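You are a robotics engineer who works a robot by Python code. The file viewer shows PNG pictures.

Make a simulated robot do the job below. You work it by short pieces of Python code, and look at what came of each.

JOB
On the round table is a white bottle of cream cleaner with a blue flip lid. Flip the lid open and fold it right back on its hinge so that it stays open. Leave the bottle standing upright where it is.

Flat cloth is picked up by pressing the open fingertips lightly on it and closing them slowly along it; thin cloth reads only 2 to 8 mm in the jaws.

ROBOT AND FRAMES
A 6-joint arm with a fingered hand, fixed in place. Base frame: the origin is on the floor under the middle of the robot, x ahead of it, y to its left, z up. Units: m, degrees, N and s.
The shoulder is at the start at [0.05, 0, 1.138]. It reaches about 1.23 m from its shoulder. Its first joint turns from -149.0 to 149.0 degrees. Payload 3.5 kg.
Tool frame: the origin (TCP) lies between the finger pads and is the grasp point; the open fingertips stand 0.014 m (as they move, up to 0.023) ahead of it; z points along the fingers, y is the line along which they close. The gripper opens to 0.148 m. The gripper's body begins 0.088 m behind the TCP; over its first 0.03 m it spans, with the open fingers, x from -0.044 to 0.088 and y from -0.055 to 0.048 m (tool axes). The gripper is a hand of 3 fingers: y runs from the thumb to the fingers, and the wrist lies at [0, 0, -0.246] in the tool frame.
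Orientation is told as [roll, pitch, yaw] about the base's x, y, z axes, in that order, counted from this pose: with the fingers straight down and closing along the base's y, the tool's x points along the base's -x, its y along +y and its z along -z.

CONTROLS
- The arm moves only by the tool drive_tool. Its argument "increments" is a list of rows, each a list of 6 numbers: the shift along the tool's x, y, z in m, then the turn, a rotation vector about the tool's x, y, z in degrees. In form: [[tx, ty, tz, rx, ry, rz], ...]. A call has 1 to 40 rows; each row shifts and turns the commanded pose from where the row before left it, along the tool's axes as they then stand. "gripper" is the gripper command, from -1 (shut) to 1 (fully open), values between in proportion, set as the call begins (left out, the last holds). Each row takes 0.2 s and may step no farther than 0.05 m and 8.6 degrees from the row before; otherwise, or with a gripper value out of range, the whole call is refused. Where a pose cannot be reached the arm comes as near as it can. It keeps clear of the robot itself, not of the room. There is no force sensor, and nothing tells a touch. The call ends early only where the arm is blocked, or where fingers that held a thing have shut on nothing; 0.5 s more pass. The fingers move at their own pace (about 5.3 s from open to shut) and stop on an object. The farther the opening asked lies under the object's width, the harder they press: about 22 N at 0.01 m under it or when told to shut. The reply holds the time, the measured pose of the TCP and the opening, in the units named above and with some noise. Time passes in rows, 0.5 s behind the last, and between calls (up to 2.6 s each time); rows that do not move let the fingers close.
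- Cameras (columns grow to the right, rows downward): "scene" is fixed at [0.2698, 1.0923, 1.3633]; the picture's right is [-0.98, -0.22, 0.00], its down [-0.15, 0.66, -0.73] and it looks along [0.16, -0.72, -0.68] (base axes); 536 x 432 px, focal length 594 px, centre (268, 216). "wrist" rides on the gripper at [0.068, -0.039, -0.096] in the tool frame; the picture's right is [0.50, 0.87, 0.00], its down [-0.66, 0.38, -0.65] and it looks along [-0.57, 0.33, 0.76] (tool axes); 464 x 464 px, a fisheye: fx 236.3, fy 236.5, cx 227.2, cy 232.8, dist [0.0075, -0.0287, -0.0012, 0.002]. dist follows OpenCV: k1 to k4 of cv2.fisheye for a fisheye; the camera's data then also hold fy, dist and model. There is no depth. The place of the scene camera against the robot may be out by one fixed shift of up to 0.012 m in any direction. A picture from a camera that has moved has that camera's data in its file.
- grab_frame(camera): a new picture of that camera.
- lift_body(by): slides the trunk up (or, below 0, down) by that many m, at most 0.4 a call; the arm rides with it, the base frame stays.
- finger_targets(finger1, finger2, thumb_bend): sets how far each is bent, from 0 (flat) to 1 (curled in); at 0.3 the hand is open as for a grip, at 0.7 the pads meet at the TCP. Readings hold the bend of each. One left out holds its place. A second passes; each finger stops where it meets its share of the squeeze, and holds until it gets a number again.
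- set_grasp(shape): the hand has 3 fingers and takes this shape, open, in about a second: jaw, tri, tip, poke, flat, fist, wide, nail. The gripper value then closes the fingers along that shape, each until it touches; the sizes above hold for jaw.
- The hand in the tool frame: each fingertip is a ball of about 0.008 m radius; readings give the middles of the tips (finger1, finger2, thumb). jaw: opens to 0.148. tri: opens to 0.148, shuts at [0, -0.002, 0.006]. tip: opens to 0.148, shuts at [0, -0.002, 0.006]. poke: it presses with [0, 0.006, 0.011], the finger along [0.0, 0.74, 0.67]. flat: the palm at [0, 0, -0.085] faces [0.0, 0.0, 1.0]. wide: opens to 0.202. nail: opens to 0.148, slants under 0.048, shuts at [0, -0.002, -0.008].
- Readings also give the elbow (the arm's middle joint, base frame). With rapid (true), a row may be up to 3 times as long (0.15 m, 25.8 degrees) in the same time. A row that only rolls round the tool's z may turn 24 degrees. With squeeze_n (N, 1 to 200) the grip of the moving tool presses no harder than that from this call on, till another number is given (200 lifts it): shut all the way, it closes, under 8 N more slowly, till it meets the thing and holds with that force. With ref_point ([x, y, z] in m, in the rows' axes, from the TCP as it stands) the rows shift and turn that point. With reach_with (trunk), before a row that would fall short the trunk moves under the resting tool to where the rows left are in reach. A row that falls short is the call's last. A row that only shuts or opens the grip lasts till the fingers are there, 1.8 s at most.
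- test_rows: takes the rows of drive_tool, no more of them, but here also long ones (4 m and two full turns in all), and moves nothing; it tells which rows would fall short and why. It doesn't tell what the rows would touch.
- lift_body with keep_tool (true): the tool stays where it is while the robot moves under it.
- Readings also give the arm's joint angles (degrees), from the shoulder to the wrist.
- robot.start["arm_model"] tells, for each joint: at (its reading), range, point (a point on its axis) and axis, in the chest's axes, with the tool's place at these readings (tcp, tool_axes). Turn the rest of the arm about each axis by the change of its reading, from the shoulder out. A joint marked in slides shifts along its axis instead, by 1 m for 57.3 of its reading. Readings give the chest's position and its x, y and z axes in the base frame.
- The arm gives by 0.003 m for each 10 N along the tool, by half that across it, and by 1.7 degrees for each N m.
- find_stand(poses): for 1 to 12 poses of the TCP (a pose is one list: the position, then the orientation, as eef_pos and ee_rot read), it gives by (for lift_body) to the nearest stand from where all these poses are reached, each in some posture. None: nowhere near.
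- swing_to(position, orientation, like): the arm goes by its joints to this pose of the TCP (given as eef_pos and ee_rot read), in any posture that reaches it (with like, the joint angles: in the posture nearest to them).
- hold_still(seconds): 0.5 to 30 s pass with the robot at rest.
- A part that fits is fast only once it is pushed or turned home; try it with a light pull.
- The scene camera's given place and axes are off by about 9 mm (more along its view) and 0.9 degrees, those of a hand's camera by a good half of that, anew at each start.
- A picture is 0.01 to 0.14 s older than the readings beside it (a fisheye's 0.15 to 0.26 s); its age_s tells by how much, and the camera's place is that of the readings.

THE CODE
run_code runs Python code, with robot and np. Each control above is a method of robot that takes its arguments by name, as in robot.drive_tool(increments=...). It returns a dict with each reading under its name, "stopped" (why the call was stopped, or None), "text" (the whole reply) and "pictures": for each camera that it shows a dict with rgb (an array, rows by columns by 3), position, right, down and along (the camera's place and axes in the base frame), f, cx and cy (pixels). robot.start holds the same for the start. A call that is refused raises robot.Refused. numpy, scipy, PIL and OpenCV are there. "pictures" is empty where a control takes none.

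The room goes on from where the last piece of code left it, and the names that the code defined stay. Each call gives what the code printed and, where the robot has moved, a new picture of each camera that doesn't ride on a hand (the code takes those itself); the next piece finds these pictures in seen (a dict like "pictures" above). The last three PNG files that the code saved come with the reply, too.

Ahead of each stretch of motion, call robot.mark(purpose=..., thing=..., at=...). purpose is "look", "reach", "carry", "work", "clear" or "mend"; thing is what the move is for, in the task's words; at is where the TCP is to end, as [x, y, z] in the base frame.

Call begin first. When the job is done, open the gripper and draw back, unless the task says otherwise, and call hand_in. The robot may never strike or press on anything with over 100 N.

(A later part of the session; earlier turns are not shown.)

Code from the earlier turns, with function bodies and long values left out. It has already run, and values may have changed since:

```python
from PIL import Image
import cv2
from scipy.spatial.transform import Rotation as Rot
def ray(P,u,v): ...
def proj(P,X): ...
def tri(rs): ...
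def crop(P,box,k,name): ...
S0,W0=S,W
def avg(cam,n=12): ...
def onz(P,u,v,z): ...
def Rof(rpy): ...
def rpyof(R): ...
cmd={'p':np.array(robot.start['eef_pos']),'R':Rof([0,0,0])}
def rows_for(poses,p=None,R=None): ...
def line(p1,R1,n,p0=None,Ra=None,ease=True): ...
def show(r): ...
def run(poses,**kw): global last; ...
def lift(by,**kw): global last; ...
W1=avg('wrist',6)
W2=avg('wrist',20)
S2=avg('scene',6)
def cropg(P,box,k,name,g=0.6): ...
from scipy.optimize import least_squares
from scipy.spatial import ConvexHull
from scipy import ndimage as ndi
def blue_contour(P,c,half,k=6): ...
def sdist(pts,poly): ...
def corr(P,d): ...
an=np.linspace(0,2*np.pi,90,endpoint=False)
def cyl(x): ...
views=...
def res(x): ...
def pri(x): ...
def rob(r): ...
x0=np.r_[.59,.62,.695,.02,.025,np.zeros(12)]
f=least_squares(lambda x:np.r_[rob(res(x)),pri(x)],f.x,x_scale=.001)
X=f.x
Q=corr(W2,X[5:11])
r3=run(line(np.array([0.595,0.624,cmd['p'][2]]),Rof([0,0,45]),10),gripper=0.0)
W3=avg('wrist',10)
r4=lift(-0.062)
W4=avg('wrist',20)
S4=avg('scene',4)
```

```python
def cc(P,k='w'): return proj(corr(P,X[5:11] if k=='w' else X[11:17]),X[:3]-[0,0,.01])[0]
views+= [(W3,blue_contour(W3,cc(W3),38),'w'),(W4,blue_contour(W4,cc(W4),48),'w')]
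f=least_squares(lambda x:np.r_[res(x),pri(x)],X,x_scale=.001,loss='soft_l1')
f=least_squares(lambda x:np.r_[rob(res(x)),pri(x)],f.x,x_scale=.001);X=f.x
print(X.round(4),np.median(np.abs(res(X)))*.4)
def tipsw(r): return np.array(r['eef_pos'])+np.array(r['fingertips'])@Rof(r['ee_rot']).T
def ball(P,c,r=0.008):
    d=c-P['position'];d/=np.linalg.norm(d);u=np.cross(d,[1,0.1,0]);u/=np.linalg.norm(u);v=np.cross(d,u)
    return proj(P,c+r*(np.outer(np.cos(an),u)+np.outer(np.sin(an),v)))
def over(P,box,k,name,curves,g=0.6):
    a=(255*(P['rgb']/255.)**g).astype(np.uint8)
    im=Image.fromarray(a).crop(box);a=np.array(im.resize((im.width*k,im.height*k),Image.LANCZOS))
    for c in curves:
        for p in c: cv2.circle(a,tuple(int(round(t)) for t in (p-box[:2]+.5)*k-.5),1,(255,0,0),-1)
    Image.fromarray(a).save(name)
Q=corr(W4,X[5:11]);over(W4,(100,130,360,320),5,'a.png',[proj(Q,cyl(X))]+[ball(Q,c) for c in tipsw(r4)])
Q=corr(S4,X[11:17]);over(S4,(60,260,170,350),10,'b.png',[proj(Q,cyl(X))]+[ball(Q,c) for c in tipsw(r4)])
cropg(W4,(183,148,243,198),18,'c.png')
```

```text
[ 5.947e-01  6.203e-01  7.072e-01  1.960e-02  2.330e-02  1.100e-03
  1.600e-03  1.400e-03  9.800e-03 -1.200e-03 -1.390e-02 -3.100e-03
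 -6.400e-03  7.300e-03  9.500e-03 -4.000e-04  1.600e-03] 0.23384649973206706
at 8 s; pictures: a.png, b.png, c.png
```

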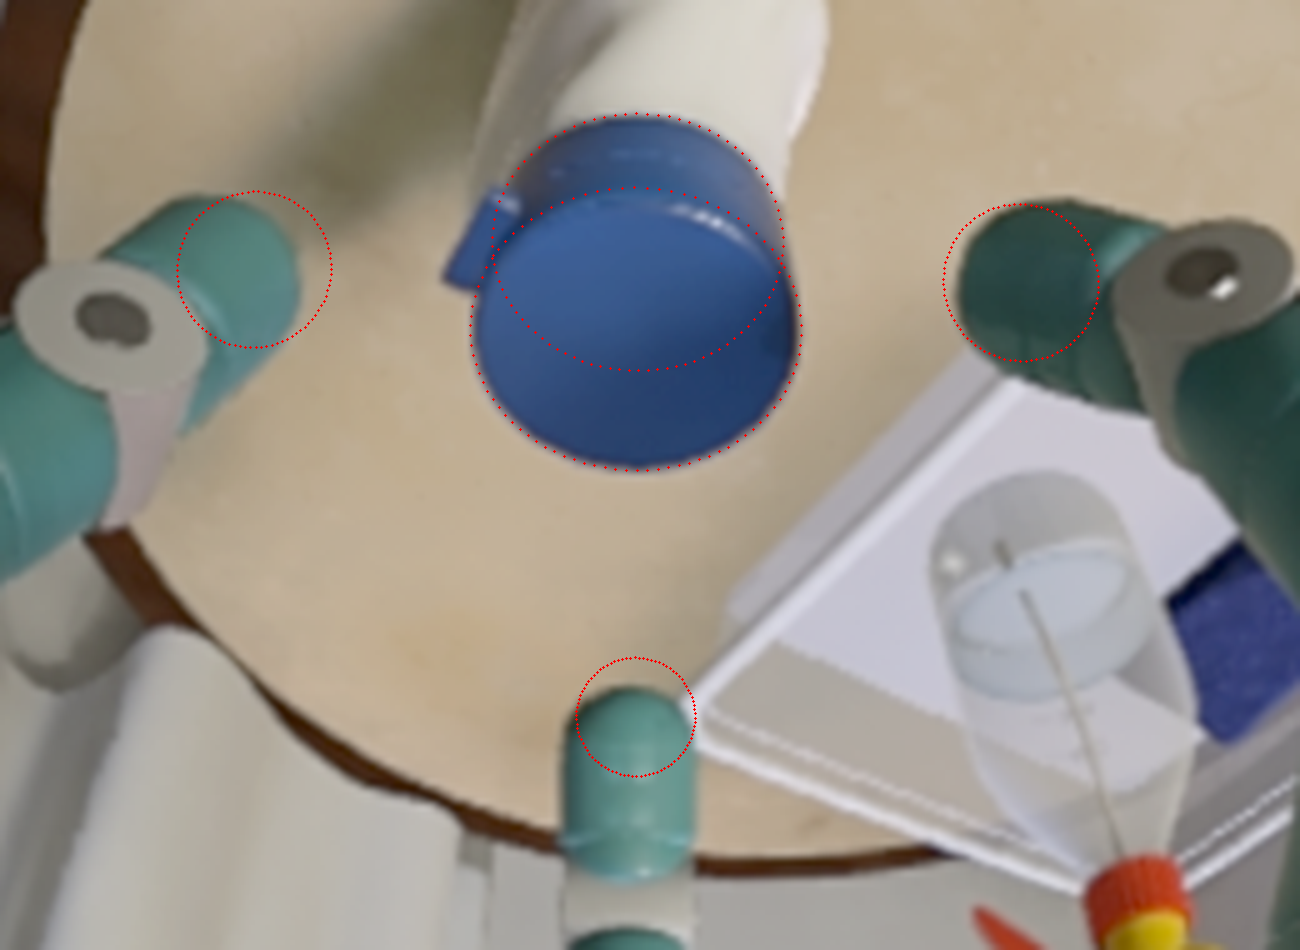

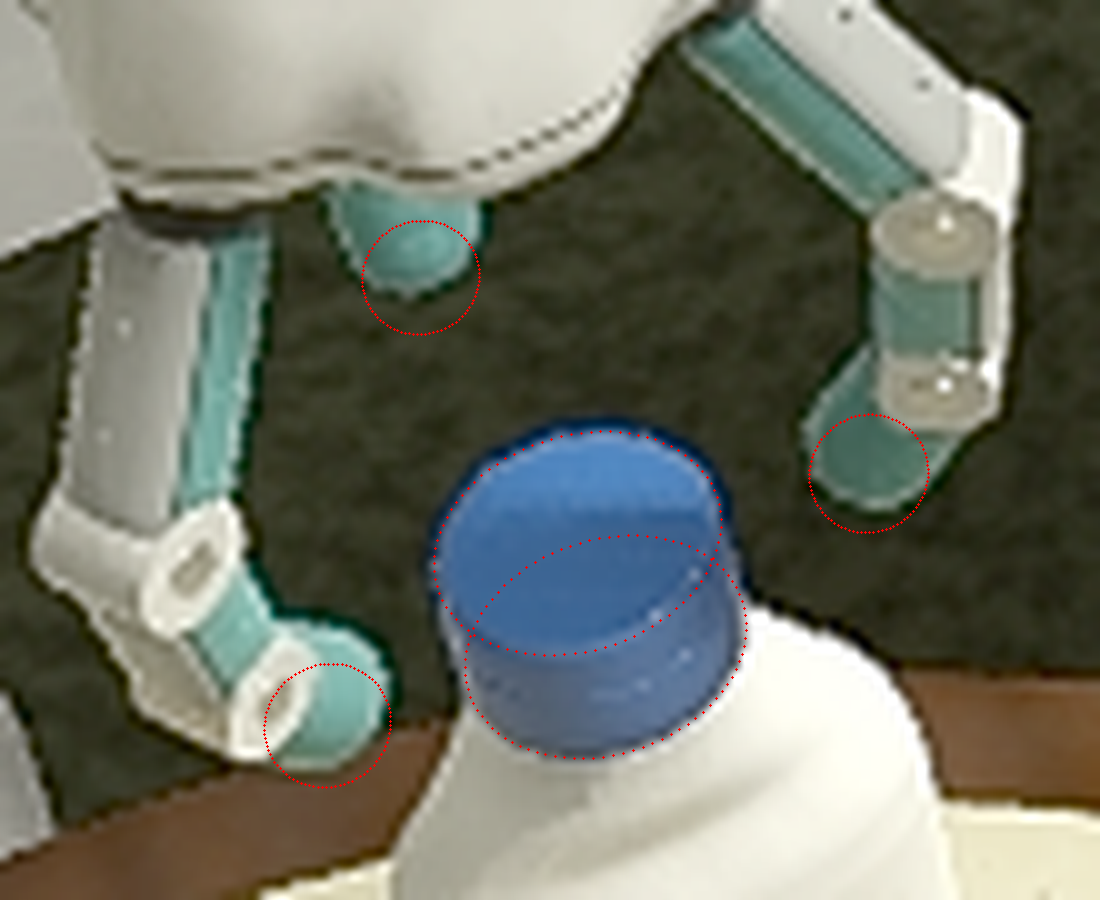

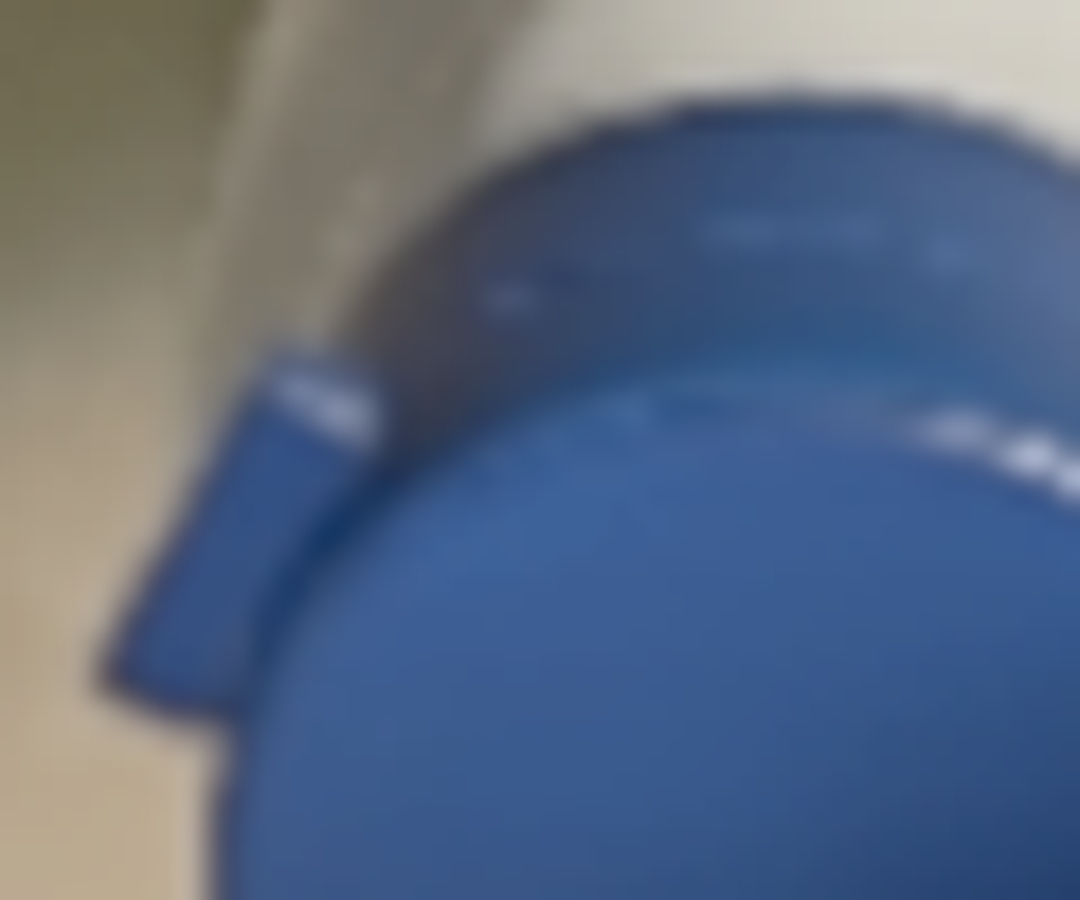

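```python
r2={'eef_pos': [0.5858, 0.6153, 0.7916], 'ee_rot': [0.1, -0.1, 0.0],'fingertips': [[0.0709, 0.0414, 0.0059], [-0.071, 0.0408, 0.0055], [-0.0004, -0.082, 0.0066]]}
for P,r in((W2,r2),(W3,r3),(W4,r4),(W0,robot.start)):
    R=Rof(r['ee_rot']);print((R.T@(P['position']-r['eef_pos'])).round(4),(R.T@np.c_[P['right'],P['down'],P['along']]).T.round(4).tolist())
Q=corr(W2,X[5:11]);over(W2,(20,120,440,340),3,'a.png',[proj(Q,cyl(X))]+[ball(Q,c) for c in tipsw(r2)])
Q=corr(S2,X[11:17]);over(S2,(30,200,180,350),7,'b.png',[proj(Q,cyl(X))]+[ball(Q,c) for c in tipsw(r2)])
ims=[]
for P,c,k in views:
    Q=corr(P,X[5:11] if k=='w' else X[11:17]);m=c.mean(0).astype(int);h=int(np.ptp(c,axis=0).max()/2+6)
    over(P,(m[0]-h,m[1]-h,m[0]+h,m[1]+h),int(400/2/h),'t.png',[proj(Q,cyl(X))]);ims.append(np.array(Image.open('t.png').resize((400,400))))
Image.fromarray(np.vstack([np.hstack(ims[:3]),np.hstack(ims[3:])])).save('c.png')
import os;os.remove('t.png')
```

```text
[ 0.067  -0.0394 -0.0984] [[0.4993, 0.8664, 0.0007], [-0.6572, 0.3794, -0.6511], [-0.5645, 0.3247, 0.759]]
[ 0.0678 -0.0398 -0.0977] [[0.4991, 0.8665, -0.0008], [-0.6553, 0.3769, -0.6546], [-0.567, 0.3272, 0.756]]
[ 0.0689 -0.0406 -0.0968] [[0.4983, 0.867, 0.002], [-0.6557, 0.3785, -0.6533], [-0.5671, 0.3242, 0.7571]]
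[ 0.0663 -0.0397 -0.0991] [[0.5004, 0.8658, 0.0018], [-0.656, 0.3805, -0.6517], [-0.565, 0.3249, 0.7585]]
at 8 s; pictures: a.png, b.png, c.png
```

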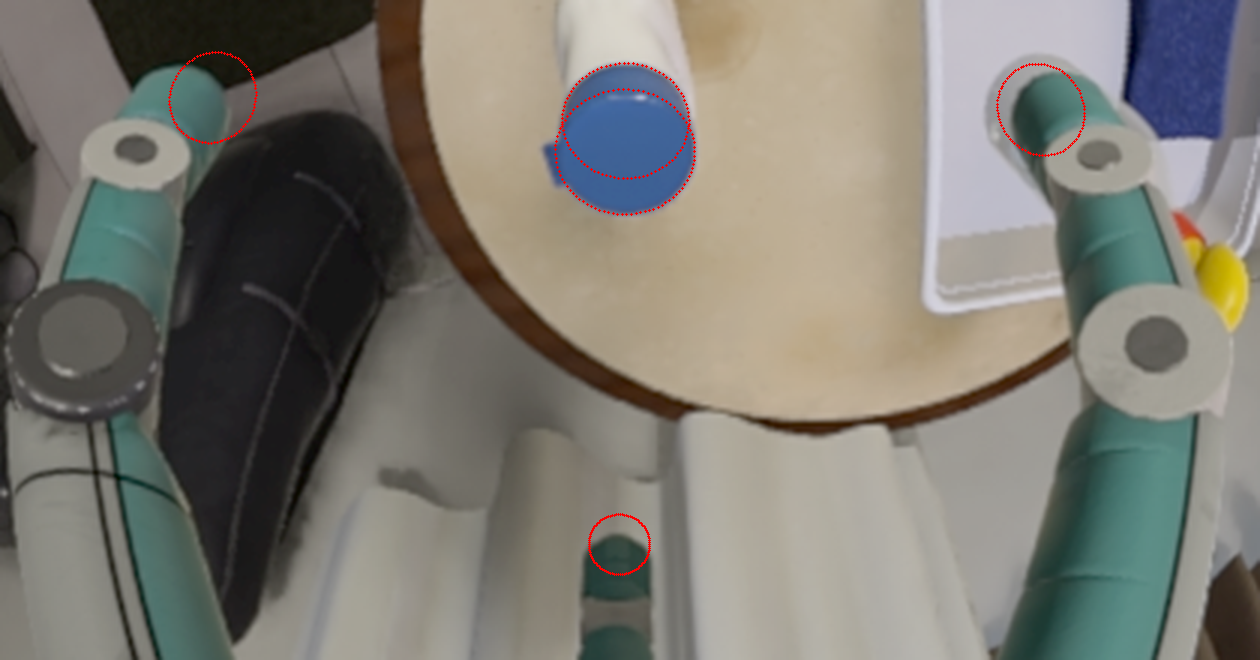

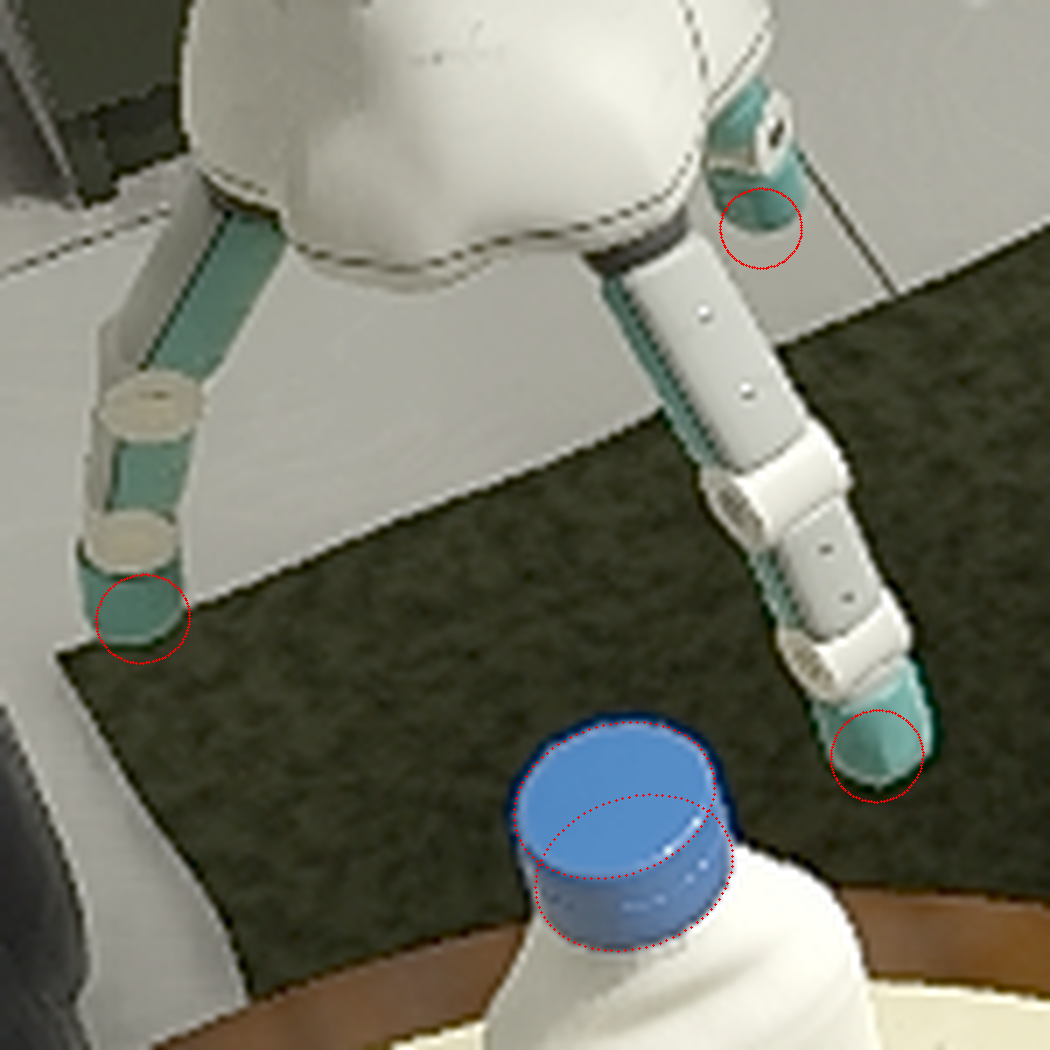

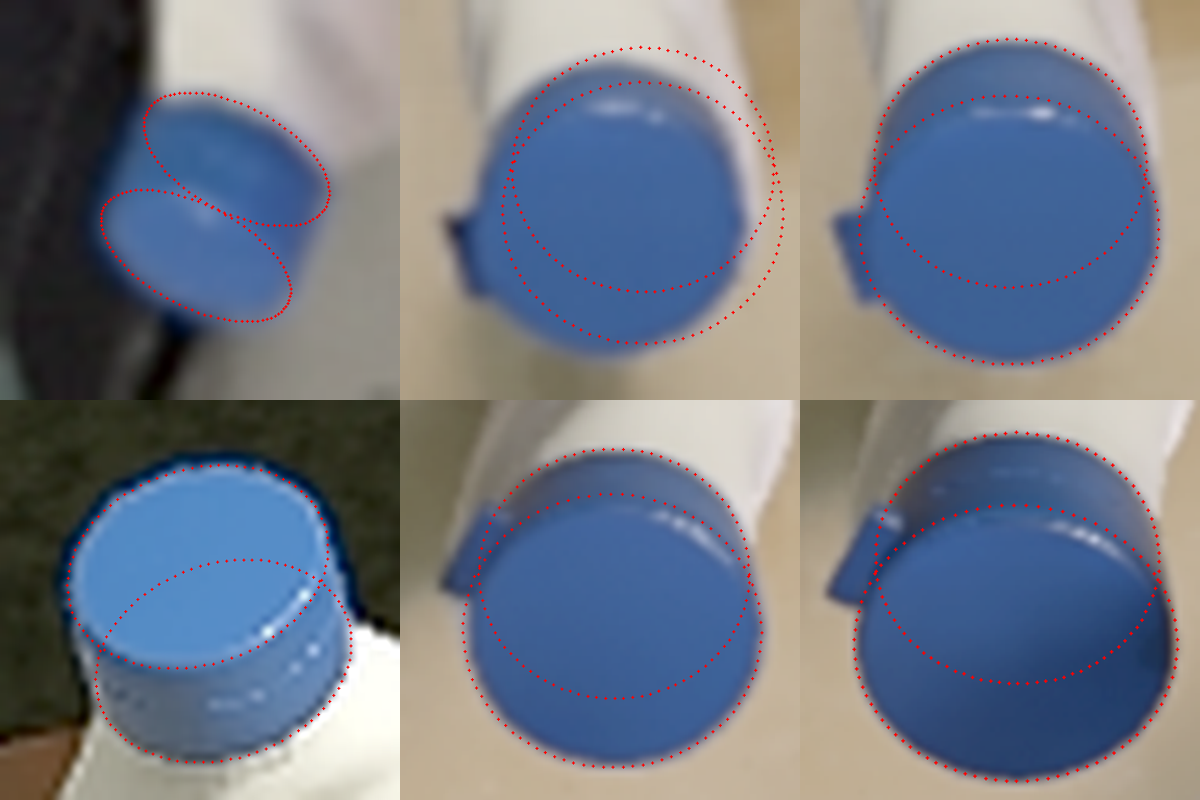

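```python
W4b=avg('wrist',30);S4=avg('scene',6)
print(W4b['position'],W4['position'],np.abs(W4b['rgb'].astype(float)-W4['rgb']).mean())
print([robot.grab_frame(camera='wrist')['pictures']['wrist']['position'] for _ in range(4)])
c4=blue_contour(W4b,cc(W4b),48);print(c4.mean(0),views[-1][1].mean(0))
Ac=np.array([[0.5,0.866,0],[-0.656,0.3788,-0.6528],[-0.5653,0.3264,0.7575]]).T;pc=np.array([0.068,-0.0393,-0.096])
def toolof(P):
    A=np.c_[P['right'],P['down'],P['along']];U,_,Vt=np.linalg.svd(A@Ac.T);R=U@Vt;return P['position']-R@pc,R
for P in (W0,W1,W2,W3,W4,W4b):
    p,R=toolof(P);print(p.round(4),rpyof(R).round(2))
print(robot.grab_frame(camera='wrist')['text'])
```

```text
[0.5757 0.5473 0.8268] [0.5757 0.5473 0.8268] 0.3347252155172414
[array([0.5757, 0.5473, 0.8268]), array([0.5757, 0.5473, 0.8268]), array([0.5757, 0.5473, 0.8268]), array([0.5757, 0.5473, 0.8268])]
[224.9432537  187.85457665] [224.95605159 187.70587378]
[0.1635 0.7089 0.8943] [-0.03 -0.08  0.02]
[0.5876 0.6141 0.8943] [ 0.04 -0.03 -0.03]
[0.5867 0.6149 0.7938] [ 0.   -0.01 -0.04]
[0.5949 0.6234 0.7942] [1.000e-02 1.000e-01 4.514e+01]
[0.5957 0.6231 0.7307] [2.000e-02 1.100e-01 4.509e+01]
[0.5957 0.6231 0.7307] [2.000e-02 1.100e-01 4.509e+01]
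taken
at 8 s; pictures: none, as the robot has not moved
```

```python
def camat(P,p,R):
    Q=dict(P);Q['position']=np.array(p)+R@pc;Q['right'],Q['down'],Q['along']=(R@Ac).T;return Q
def px(o,k,*pts): return np.array(pts)/k-.5+o
r1={'eef_pos': [0.5849, 0.6148, 0.8926]}
def fused(P,r):
    p,R=toolof(P);return (p-[0.001,-0.0005,0.002]+np.array(r['eef_pos']))/2,R
wv=[(W0,robot.start,views[0][1]),(W1,r1,views[1][1]),(W2,r2,views[2][1]),(W3,r3,views[4][1]),(W4b,r4,c4)]
tipobs=[(r2,px((20,120),3,(1058,117),(617,566),(182,111))),(r4,px((100,130),5,(1038,283),(631,748),(221,277)))]
stip=[(2,r2,px((30,200),7,(878,742),(133,598),(760,192))),(4,r4,px((60,260),10,(870,452),(328,700),(412,240)))]
def cyl2(x):
    o=[]
    for dr,dz in((0.0015,0),(0.00044,0.00044),(0,0.0015),(0,x[4])):
        o.append(np.c_[x[0]+(x[3]-dr)*np.cos(an),x[1]+(x[3]-dr)*np.sin(an),np.full(len(an),x[2]-dz)])
    return np.vstack(o)
def camv(x,i):
    P,r,c=wv[i];p,R=fused(P,r);return corr(camat(P,p+x[18+3*i:21+3*i],R),x[5:11])
def res2(x,rb=rob):
    o=[]
    for i,(P,r,c) in enumerate(wv):
        o.append(rb((sdist(c,proj(camv(x,i),cyl2(x)))-x[17])/0.4)*0.5)
    Q=corr(S2,x[11:17]);o.append(rb(sdist(views[3][1],proj(Q,cyl2(x)))/0.4)*.5)
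    for i,r,uv in stip:
        p,R=fused(wv[i][0],r);o.append(((proj(Q,p+x[18+3*i:21+3*i]+np.array(r['fingertips'])@R.T)-uv)/0.7).ravel())
    Q=corr(camat(W4,np.zeros(3),np.eye(3)),x[5:11])
    for r,uv in tipobs:o.append(((proj(Q,np.array(r['fingertips']))-uv)/1.0).ravel())
    o.append(np.r_[x[5:8]/.004,x[8:11]/.006,x[11:14]/.008,x[14:17]/.01,x[17]/.4,x[18:]/.001])
    return np.concatenate(o)
x0=np.r_[X,0,np.zeros(3*len(wv))]
f=least_squares(lambda x:res2(x,lambda r:np.sign(r)*np.sqrt(2*(np.sqrt(1+r*r)-1))),x0,x_scale='jac')
f=least_squares(res2,f.x,x_scale='jac');Y=f.x
np.set_printoptions(suppress=True,linewidth=150)
print(Y[:5].round(4),Y[5:11].round(4),Y[11:17].round(4),Y[17],Y[18:].reshape(-1,3).round(4),sep='\n');print(f.fun[-52:-28].round(1))
Q=camv(Y,4)
def lipbox(x,az,ro,w,z0,z1):
    u=np.array([np.cos(np.radians(az)),np.sin(np.radians(az)),0]);v=np.array([-u[1],u[0],0]);o=[]
    for z in(z0,z1):
        c=[x[:3]+u*a+v*b-[0,0,z] for a,b in((0.019,-w/2),(ro,-w/2),(ro,w/2),(0.019,w/2))]
        for a,b in zip(c,c[1:]):o+=list(np.linspace(a,b,10))
    return np.array(o)
def ring(x,dz): return np.c_[x[0]+x[3]*np.cos(an),x[1]+x[3]*np.sin(an),np.full(len(an),x[2]-dz)]
L=lipbox(Y,-45,0.0245,0.014,0.004,0.0065)
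over(W4b,(183,148,263,228),13,'a.png',[proj(Q,ring(Y,d)) for d in(0,0.01,Y[4])]+[proj(Q,L)])
Q=camv(Y,2);over(W2,(192,130,262,200),14,'b.png',[proj(Q,ring(Y,d)) for d in(0,0.01,Y[4])]+[proj(Q,L)])
Q=corr(S2,Y[11:17]);over(S2,(95,295,145,345),18,'c.png',[proj(Q,ring(Y,d)) for d in(0,0.01,Y[4])]+[proj(Q,L)])
```

```text
[0.5947 0.6215 0.7029 0.0194 0.0242]
[ 0.0006 -0.0015  0.0063  0.0034  0.0012 -0.0058]
[-0.0067 -0.0095  0.02   -0.0013  0.0008  0.0006]
0.009335575776912318
[[ 0.0009  0.0001  0.0014]
 [-0.0033  0.0017 -0.0005]
 [ 0.0004 -0.0003 -0.0005]
 [ 0.0013 -0.0006 -0.    ]
 [ 0.0006 -0.0006 -0.0002]]
[ 0.1 -0.8  0.  -0.  -0.   1.5  0.1 -1.6 -0.8 -0.7  0.7 -0.   0.5  1.1  0.3 -0.5  0.9  1.1 -1.   0.5 -0.3 -2.1  0.1  0.2]
at 8 s; pictures: a.png, b.png, c.png
```

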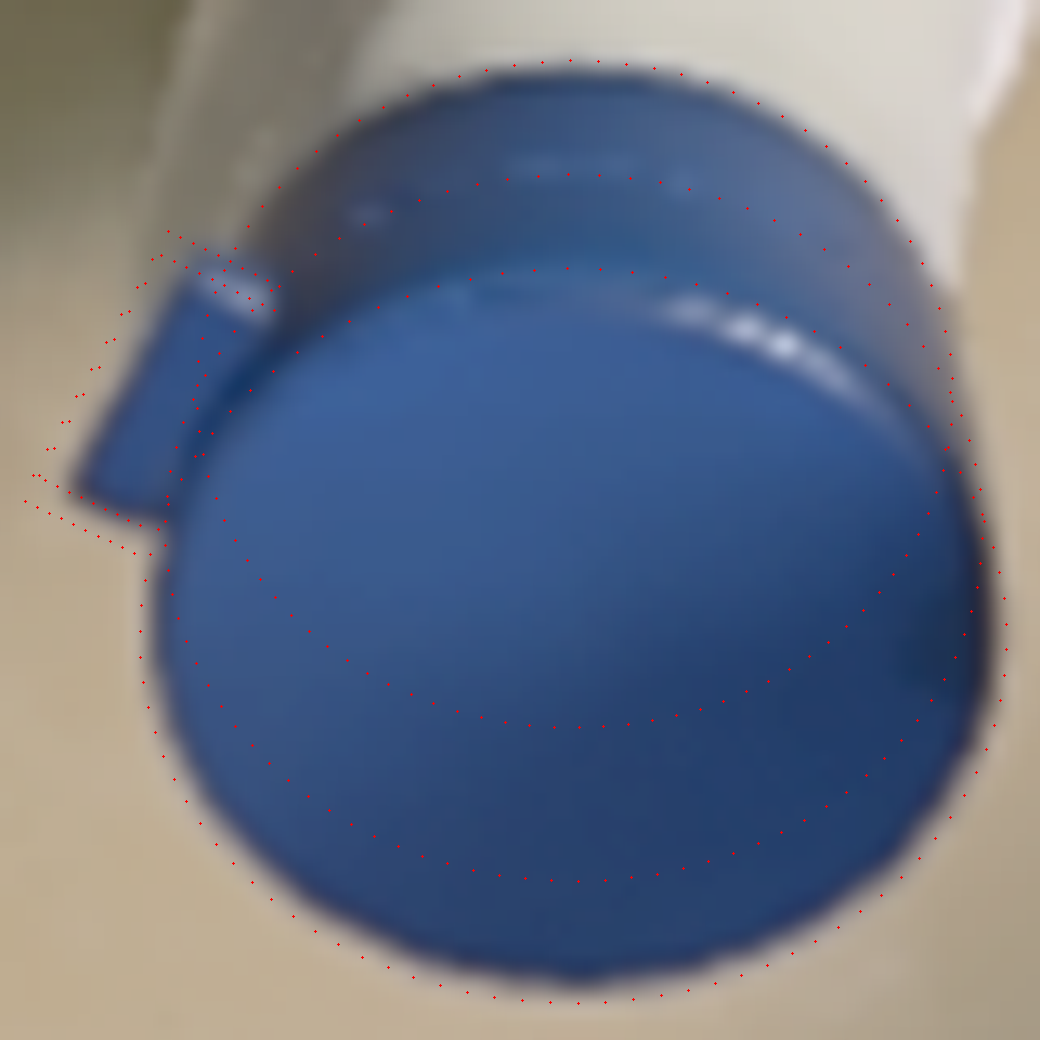

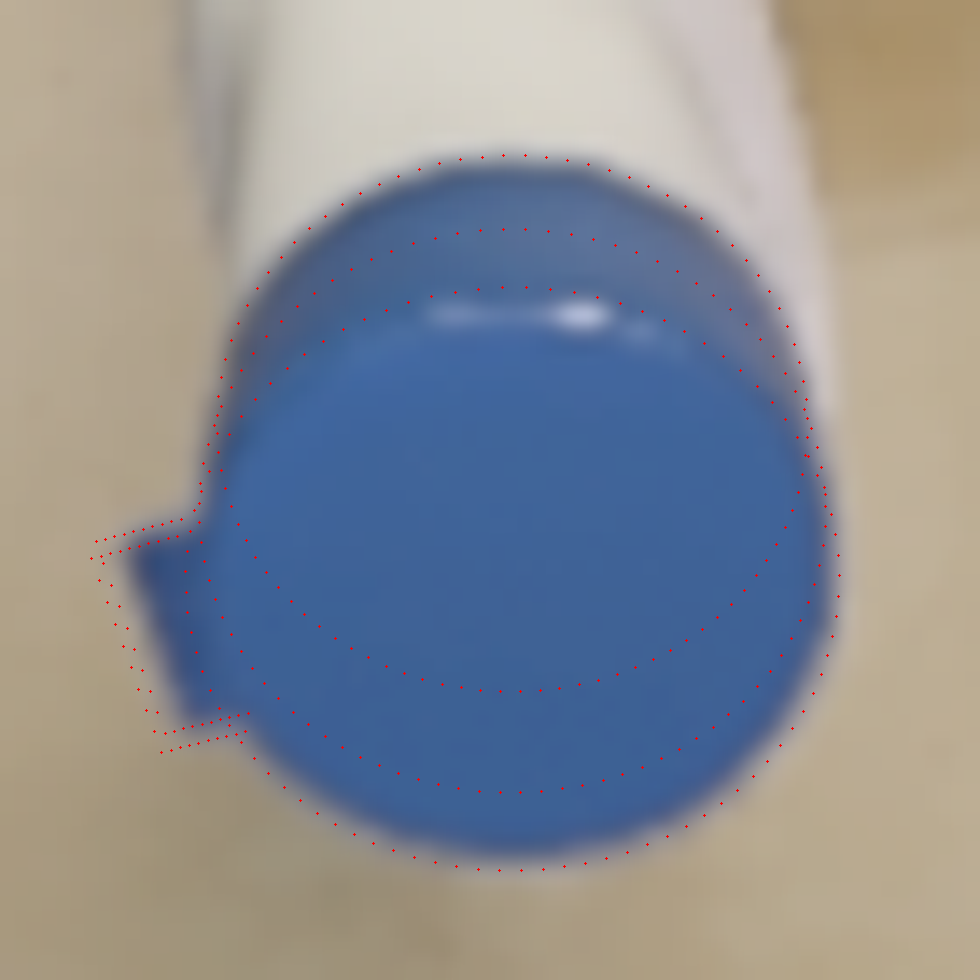

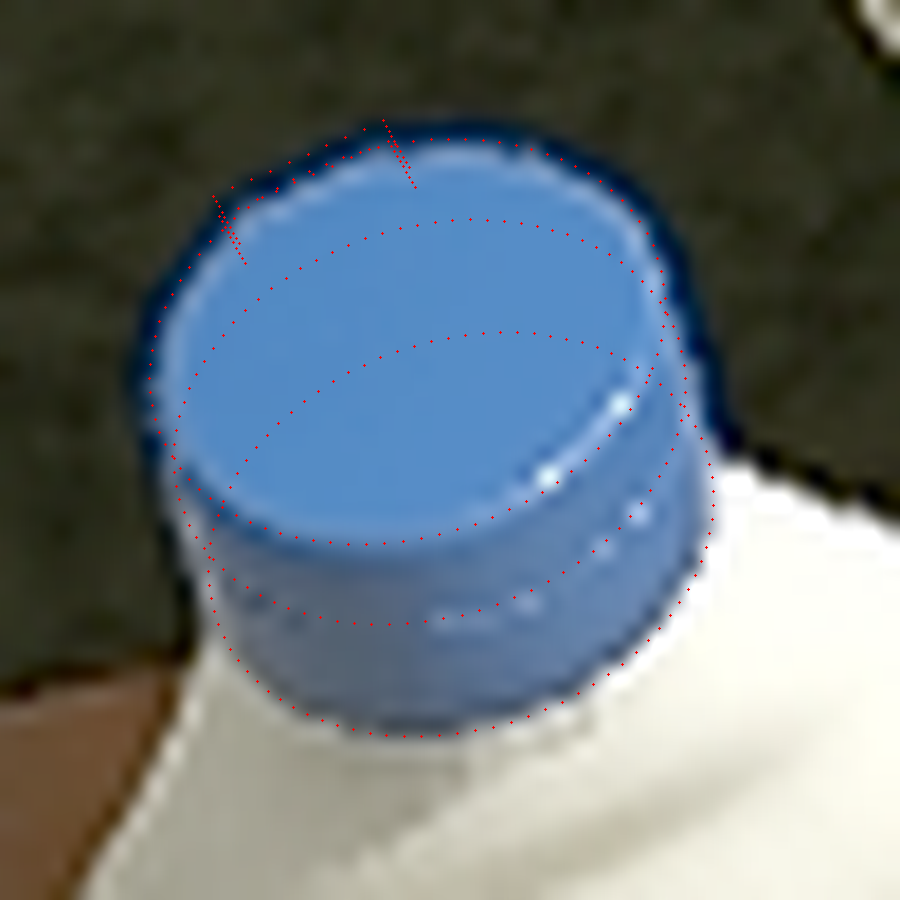

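```python
robot.mark(purpose='reach',thing='collar under the blue flip lid',at=[0.5947,0.6215,0.694])
r5=lift(-0.035)
```

```text
{'stopped': None, 't': 9.3, 'eef_pos': [0.5961, 0.6236, 0.6957], 'ee_rot': [0.1, 0.2, 45.2], 'width': 0.0739, 'bend': [0.5, 0.5, 0.5], 'fingertips': [[0.0388, 0.0219, 0.0059], [-0.0387, 0.0221, 0.0061], [0.0, -0.0457, 0.0063]], 'joint angles': [-48.9, 0.0, 11.0, 11.3, 0.0, -90.1, -86.3], 'chest position': [0.0006, -0.0001, 0.9413]}
at 9 s; pictures: scene
```

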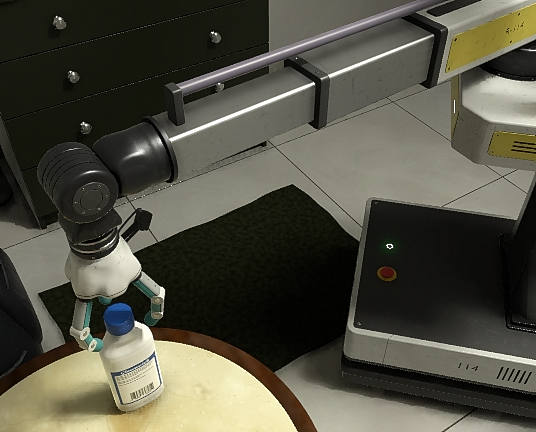

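```python
W5=avg('wrist',20);S5=avg('scene',6)
def wcam(P,r):
    p,R=fused(P,r);return corr(camat(P,p,R),Y[5:11])
Q=wcam(W5,r5);c5=blue_contour(W5,proj(Q,Y[:3]-[0,0,.01])[0],62)
wv.append((W5,r5,c5));x0=np.r_[Y,0,0,0]
f=least_squares(lambda x:res2(x,lambda r:np.sign(r)*np.sqrt(2*(np.sqrt(1+r*r)-1))),x0,x_scale='jac')
f=least_squares(res2,f.x,x_scale='jac');Y=f.x
print(Y[:5].round(4),Y[5:11].round(4),Y[11:17].round(4),Y[17],Y[18:].reshape(-1,3).round(4),sep='\n')
p5,R5=fused(W5,r5);p5=p5+Y[-3:];print(p5,rpyof(R5),'cap top in tool',R5.T@(Y[:3]-p5))
Q=camv(Y,5);L=lipbox(Y,-45,0.023,0.013,0.004,0.0065);T=p5+np.array(r5['fingertips'])@R5.T
over(W5,(110,150,350,310),5,'a.png',[proj(Q,ring(Y,d)) for d in(0,0.0105,Y[4])]+[proj(Q,L)]+[ball(Q,c) for c in T])
cropg(W5,(165,170,285,290),8,'b.png')
Q=corr(S5,Y[11:17]);over(S5,(65,270,175,360),10,'c.png',[ball(Q,c) for c in T])
```

```text
[0.5947 0.6217 0.7029 0.0194 0.0242]
[ 0.0006 -0.0016  0.0063  0.003   0.0016 -0.0058]
[-0.0067 -0.0093  0.02   -0.0013  0.0007  0.0006]
0.009634871647552203
[[ 0.0009  0.0001  0.0014]
 [-0.0034  0.0018 -0.0005]
 [ 0.0003 -0.0001 -0.0005]
 [ 0.0013 -0.0004 -0.    ]
 [ 0.0006 -0.0004 -0.0002]
 [ 0.0001 -0.0007  0.    ]]
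[0.59560654 0.6233211  0.69521377] [ 0.03455686  0.07863068 45.1991927 ] cap top in tool [ 0.00179205 -0.00043627 -0.00770257]
at 9 s; pictures: a.png, b.png, c.png
```

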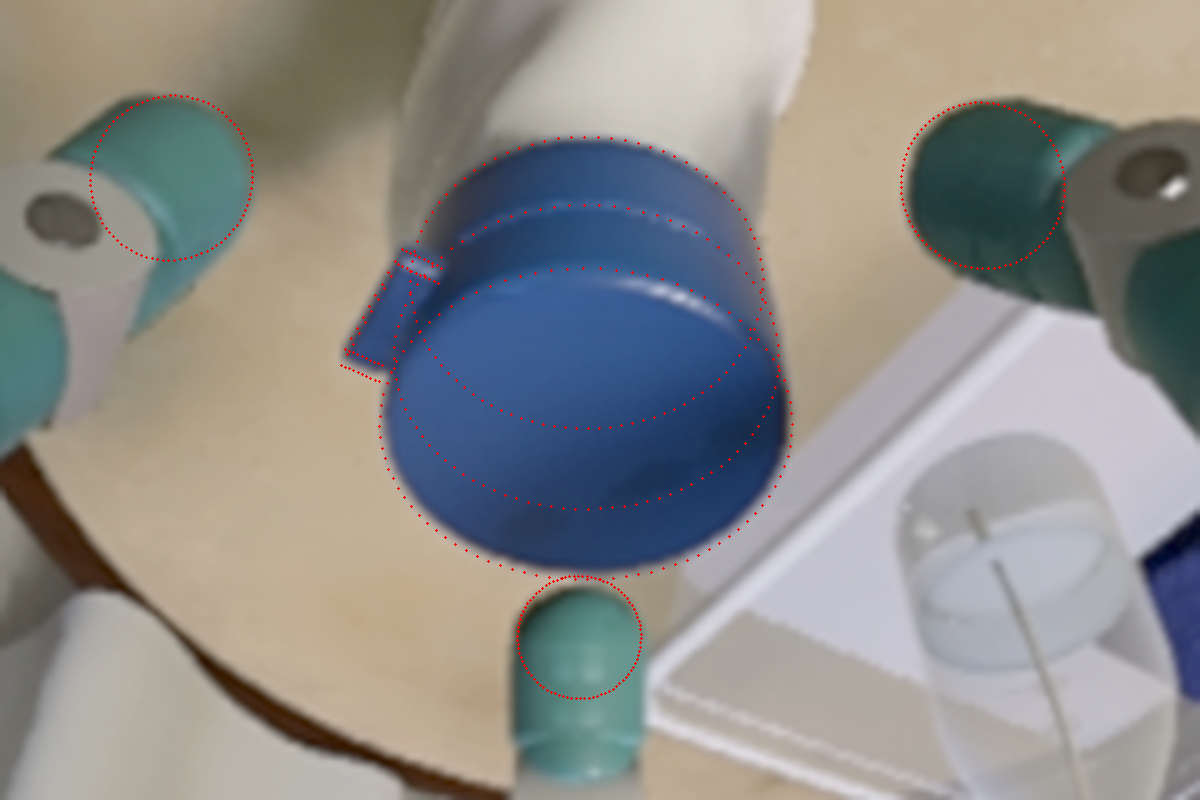

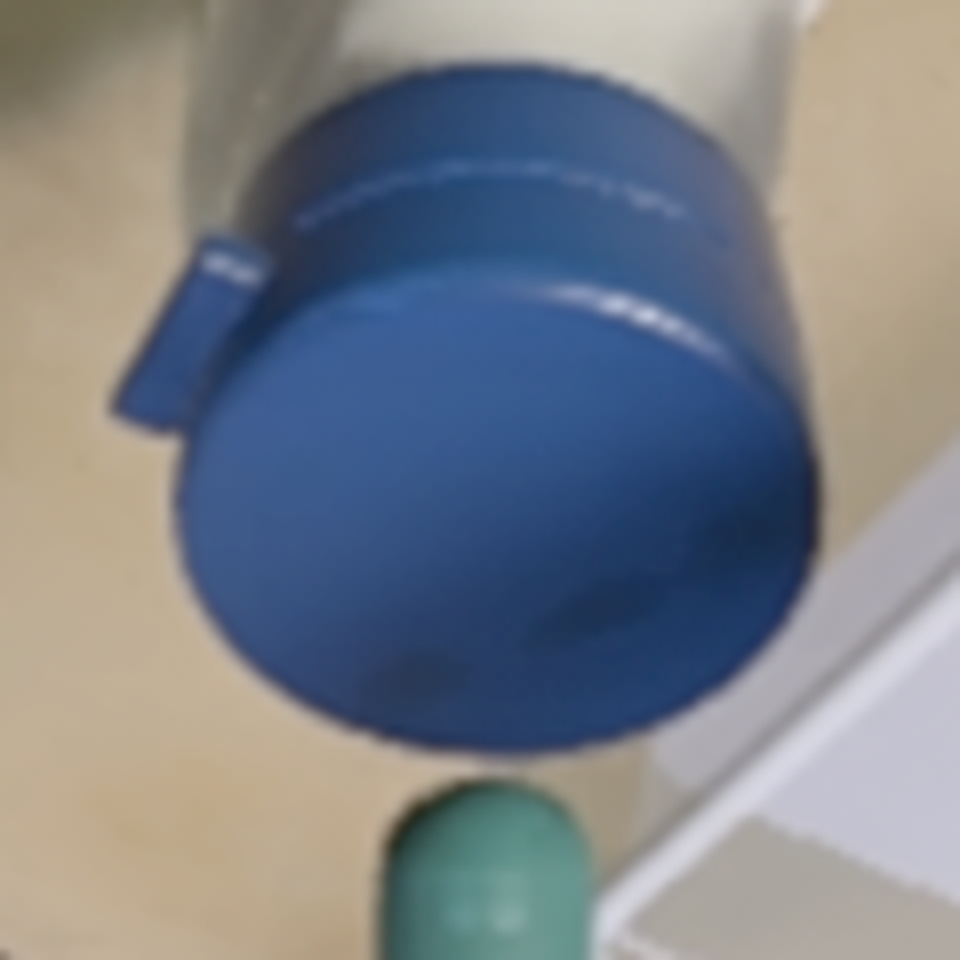

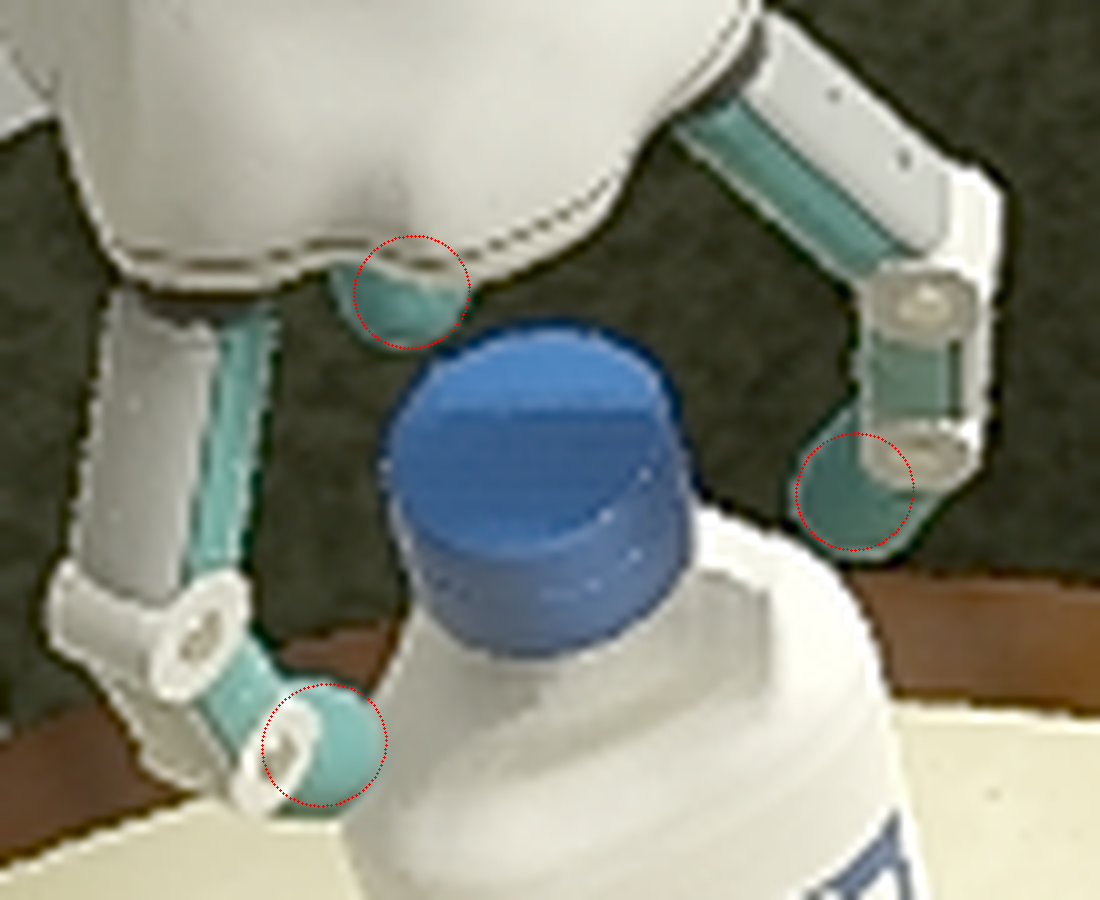

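```python
robot.mark(purpose='reach',thing='collar under the blue flip lid',at=[0.5947,0.6217,0.693])
lift(-0.002)
tgt=cmd['p']+cmd['R']@np.array([0.0018,-0.0003,0])
r6=run([(tgt,cmd['R'])]*7,gripper=2*0.034/0.148-1,squeeze_n=10)
def look(r,tag=None):
    W=avg('wrist',12);S=avg('scene',4)
    Q=wcam(W,r);L=lipbox(Y,-45,0.023,0.013,0.004,0.0065);p,R=fused(W,r);T=p+np.array(r['fingertips'])@R.T
    over(W,(110,130,350,330),5,'a.png',[proj(Q,ring(Y,d))[::2] for d in(0,0.0105,Y[4])]+[proj(Q,L)]+[ball(Q,c)[::2] for c in T])
    Q=corr(S,Y[11:17]);over(S,(55,260,195,425),6,'c.png',[proj(Q,ring(Y,Y[4]))[::3]],g=0.8)
    return W,S
```

```text
{'stopped': None, 't': 9.9, 'eef_pos': [0.5955, 0.6233, 0.6938], 'ee_rot': [0.0, 0.2, 45.2], 'width': 0.0739, 'bend': [0.5, 0.5, 0.5], 'fingertips': [[0.0388, 0.0219, 0.0059], [-0.0387, 0.0221, 0.0061], [0.0, -0.0457, 0.0063]], 'joint angles': [-48.9, 0.0, 11.0, 11.3, 0.0, -90.1, -86.3], 'chest position': [-0.0003, 0.0002, 0.939]}
{'stopped': None, 't': 11.7, 'eef_pos': [0.5958, 0.6215, 0.6933], 'ee_rot': [0.2, 0.2, 45.2], 'width': 0.037, 'bend': [0.6, 0.61, 0.6], 'fingertips': [[0.0225, 0.0126, 0.0052], [-0.0215, 0.013, 0.0048], [0.0004, -0.0252, 0.0062]], 'joint angles': [-48.8, 0.0, 11.0, 11.2, 0.1, -90.2, -86.3], 'chest position': [-0.0002, 0.0003, 0.9392]}
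at 12 s; pictures: scene
```

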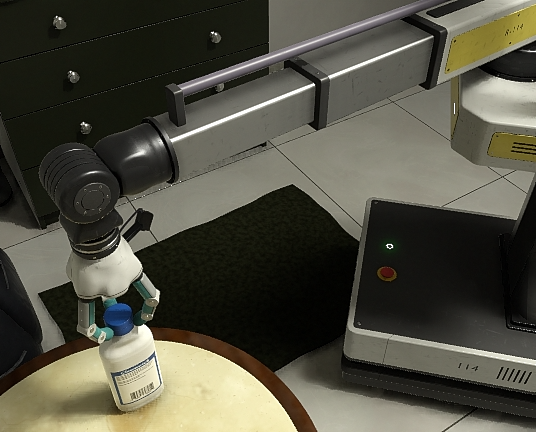

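```python
W6,S6=look(r6);cropg(W6,(145,165,305,295),7,'b.png')
```

```text
at 12 s; pictures: a.png, c.png, b.png
```

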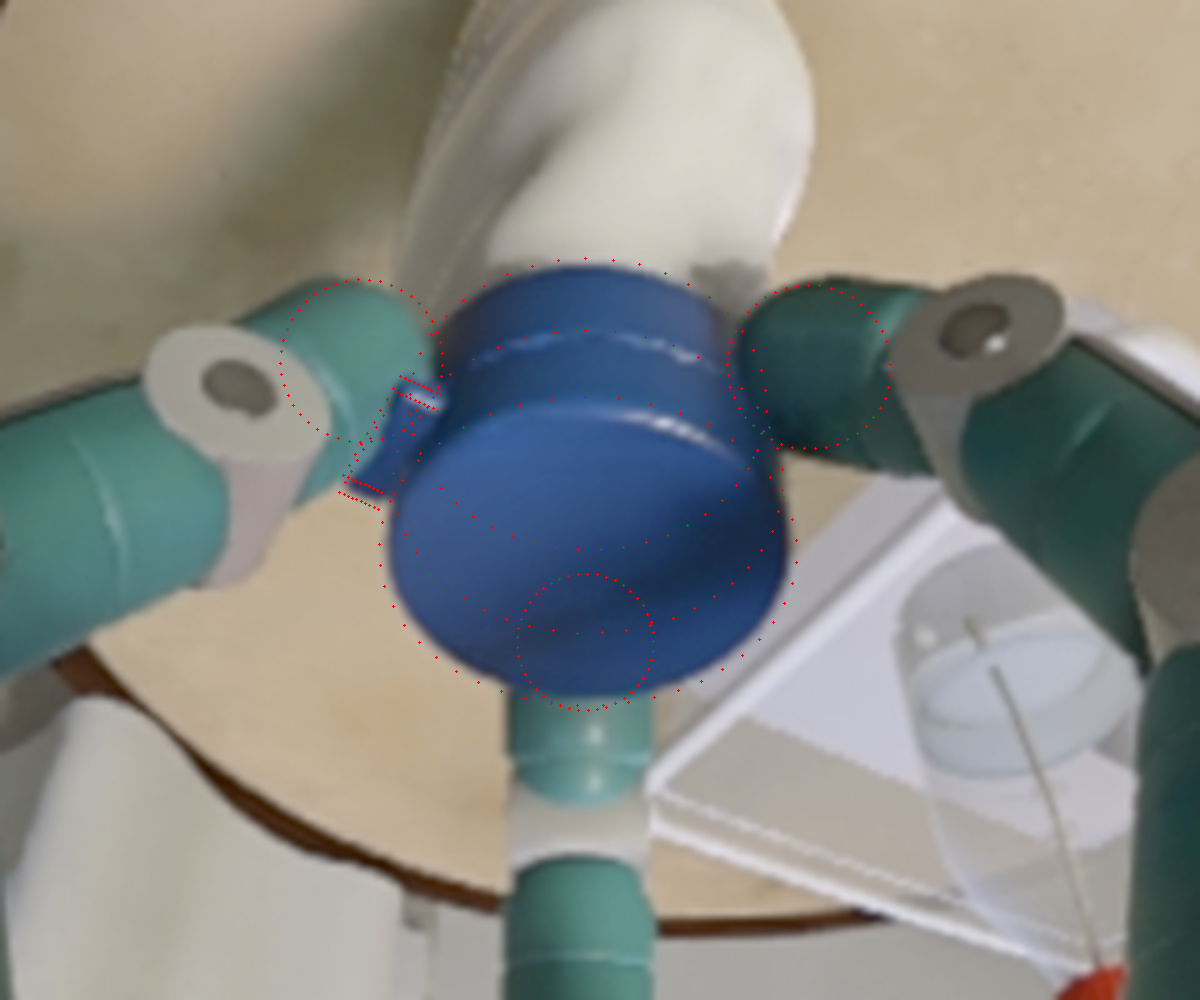

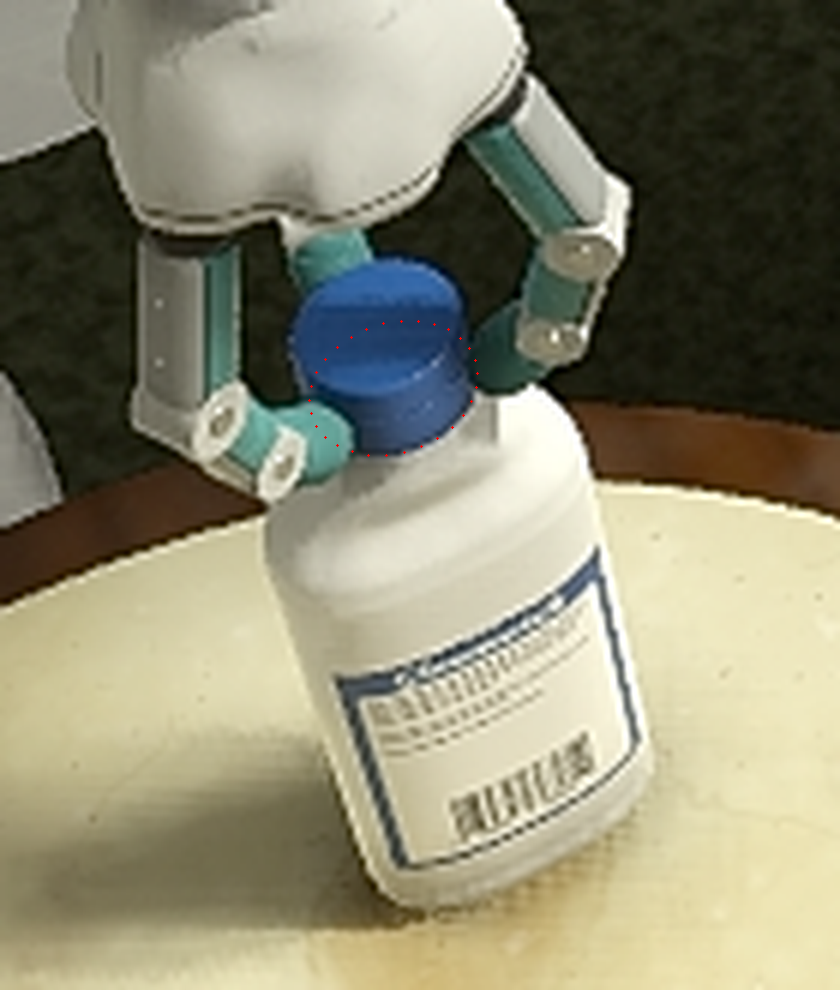

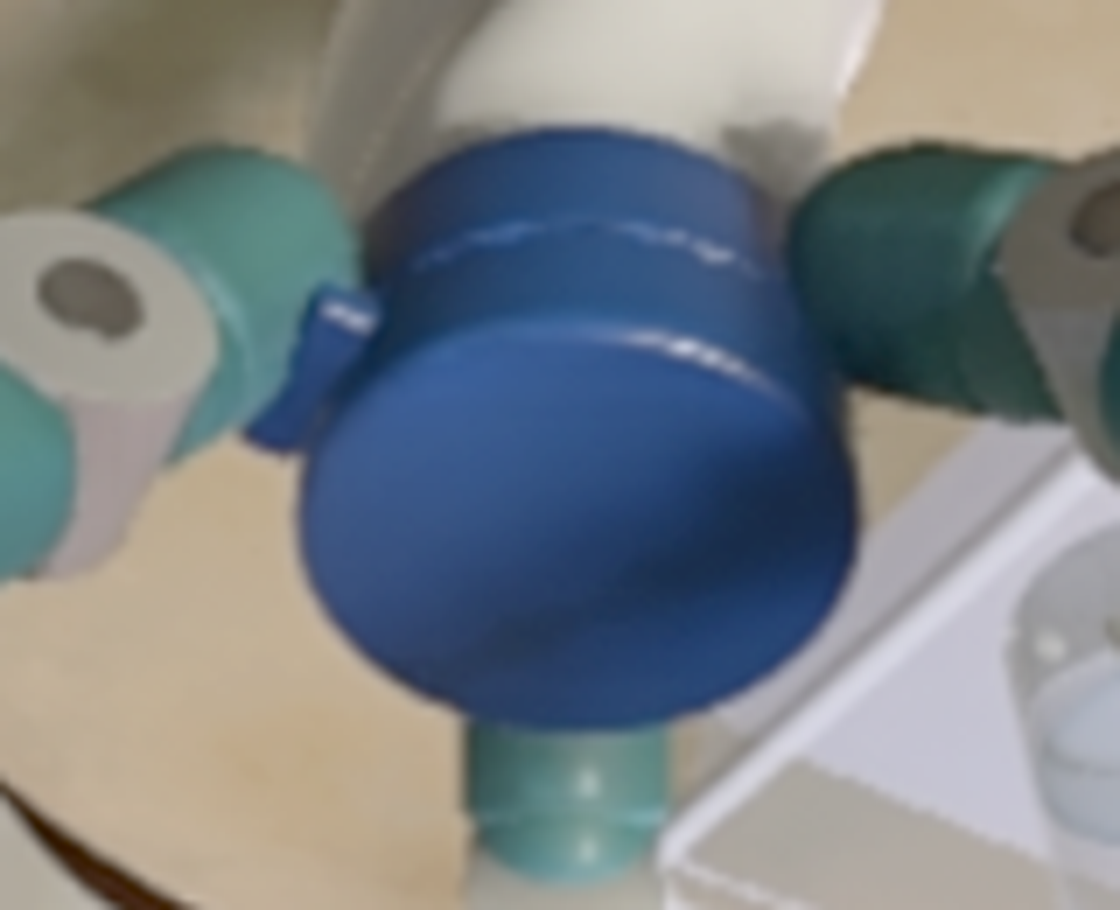

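```python
Rg=cmd['R'].copy();H=Rg[:,1].copy()   # H: horizontal, toward the hinge
piv=np.array([0,0.0128,0.005]);pivw=cmd['p']+Rg@piv
def pose(th,pt,xy):
    R=Rg@Rot.from_euler('x',th,degrees=True).as_matrix()
    wz=(cmd['p']-0.246*cmd['R'][:,2])[2]
    p=np.r_[xy[:2],0]-R@pt;p[2]=wz+0.246*R[2,2];return p,R
ps=[pose(t,piv,pivw) for t in np.linspace(0,11,9)[1:]]
print(robot.test_rows(increments=rows_for(ps))['text'])
robot.mark(purpose='work',thing='blue flip lid: prise the lip up',at=[float(v) for v in ps[-1][0]-[0,0,0.0025]])
lift(-0.0025)
ps=[pose(t,piv,pivw) for t in np.linspace(0,11,9)[1:]]
r7=run(ps)
```

```text
every row is in reach
fingertips at the last pose, as now bent (base frame): [[0.569, 0.615, 0.69], [0.601, 0.647, 0.691], [0.612, 0.605, 0.697]]
{'stopped': None, 't': 12.5, 'eef_pos': [0.5935, 0.6228, 0.6922], 'ee_rot': [0.2, 0.1, 45.2], 'width': 0.037, 'bend': [0.61, 0.61, 0.6], 'fingertips': [[0.0221, 0.0122, 0.006], [-0.0219, 0.0124, 0.005], [0.0004, -0.0252, 0.0062]], 'joint angles': [-48.8, 0.0, 11.0, 11.2, 0.1, -90.1, -86.3], 'chest position': [-0.0008, 0.0006, 0.9367]}
{'stopped': None, 't': 14.6, 'eef_pos': [0.5936, 0.6234, 0.6952], 'ee_rot': [-10.9, 0.1, 45.1], 'width': 0.0369, 'bend': [0.6, 0.61, 0.6], 'fingertips': [[0.0231, 0.0138, 0.0053], [-0.0213, 0.0133, 0.005], [0.0003, -0.0244, 0.0058]], 'joint angles': [-52.1, 0.0, 11.1, 11.3, -10.8, -91.3, -83.3], 'chest position': [-0.0005, 0.0003, 0.9374]}
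at 15 s; pictures: scene
```

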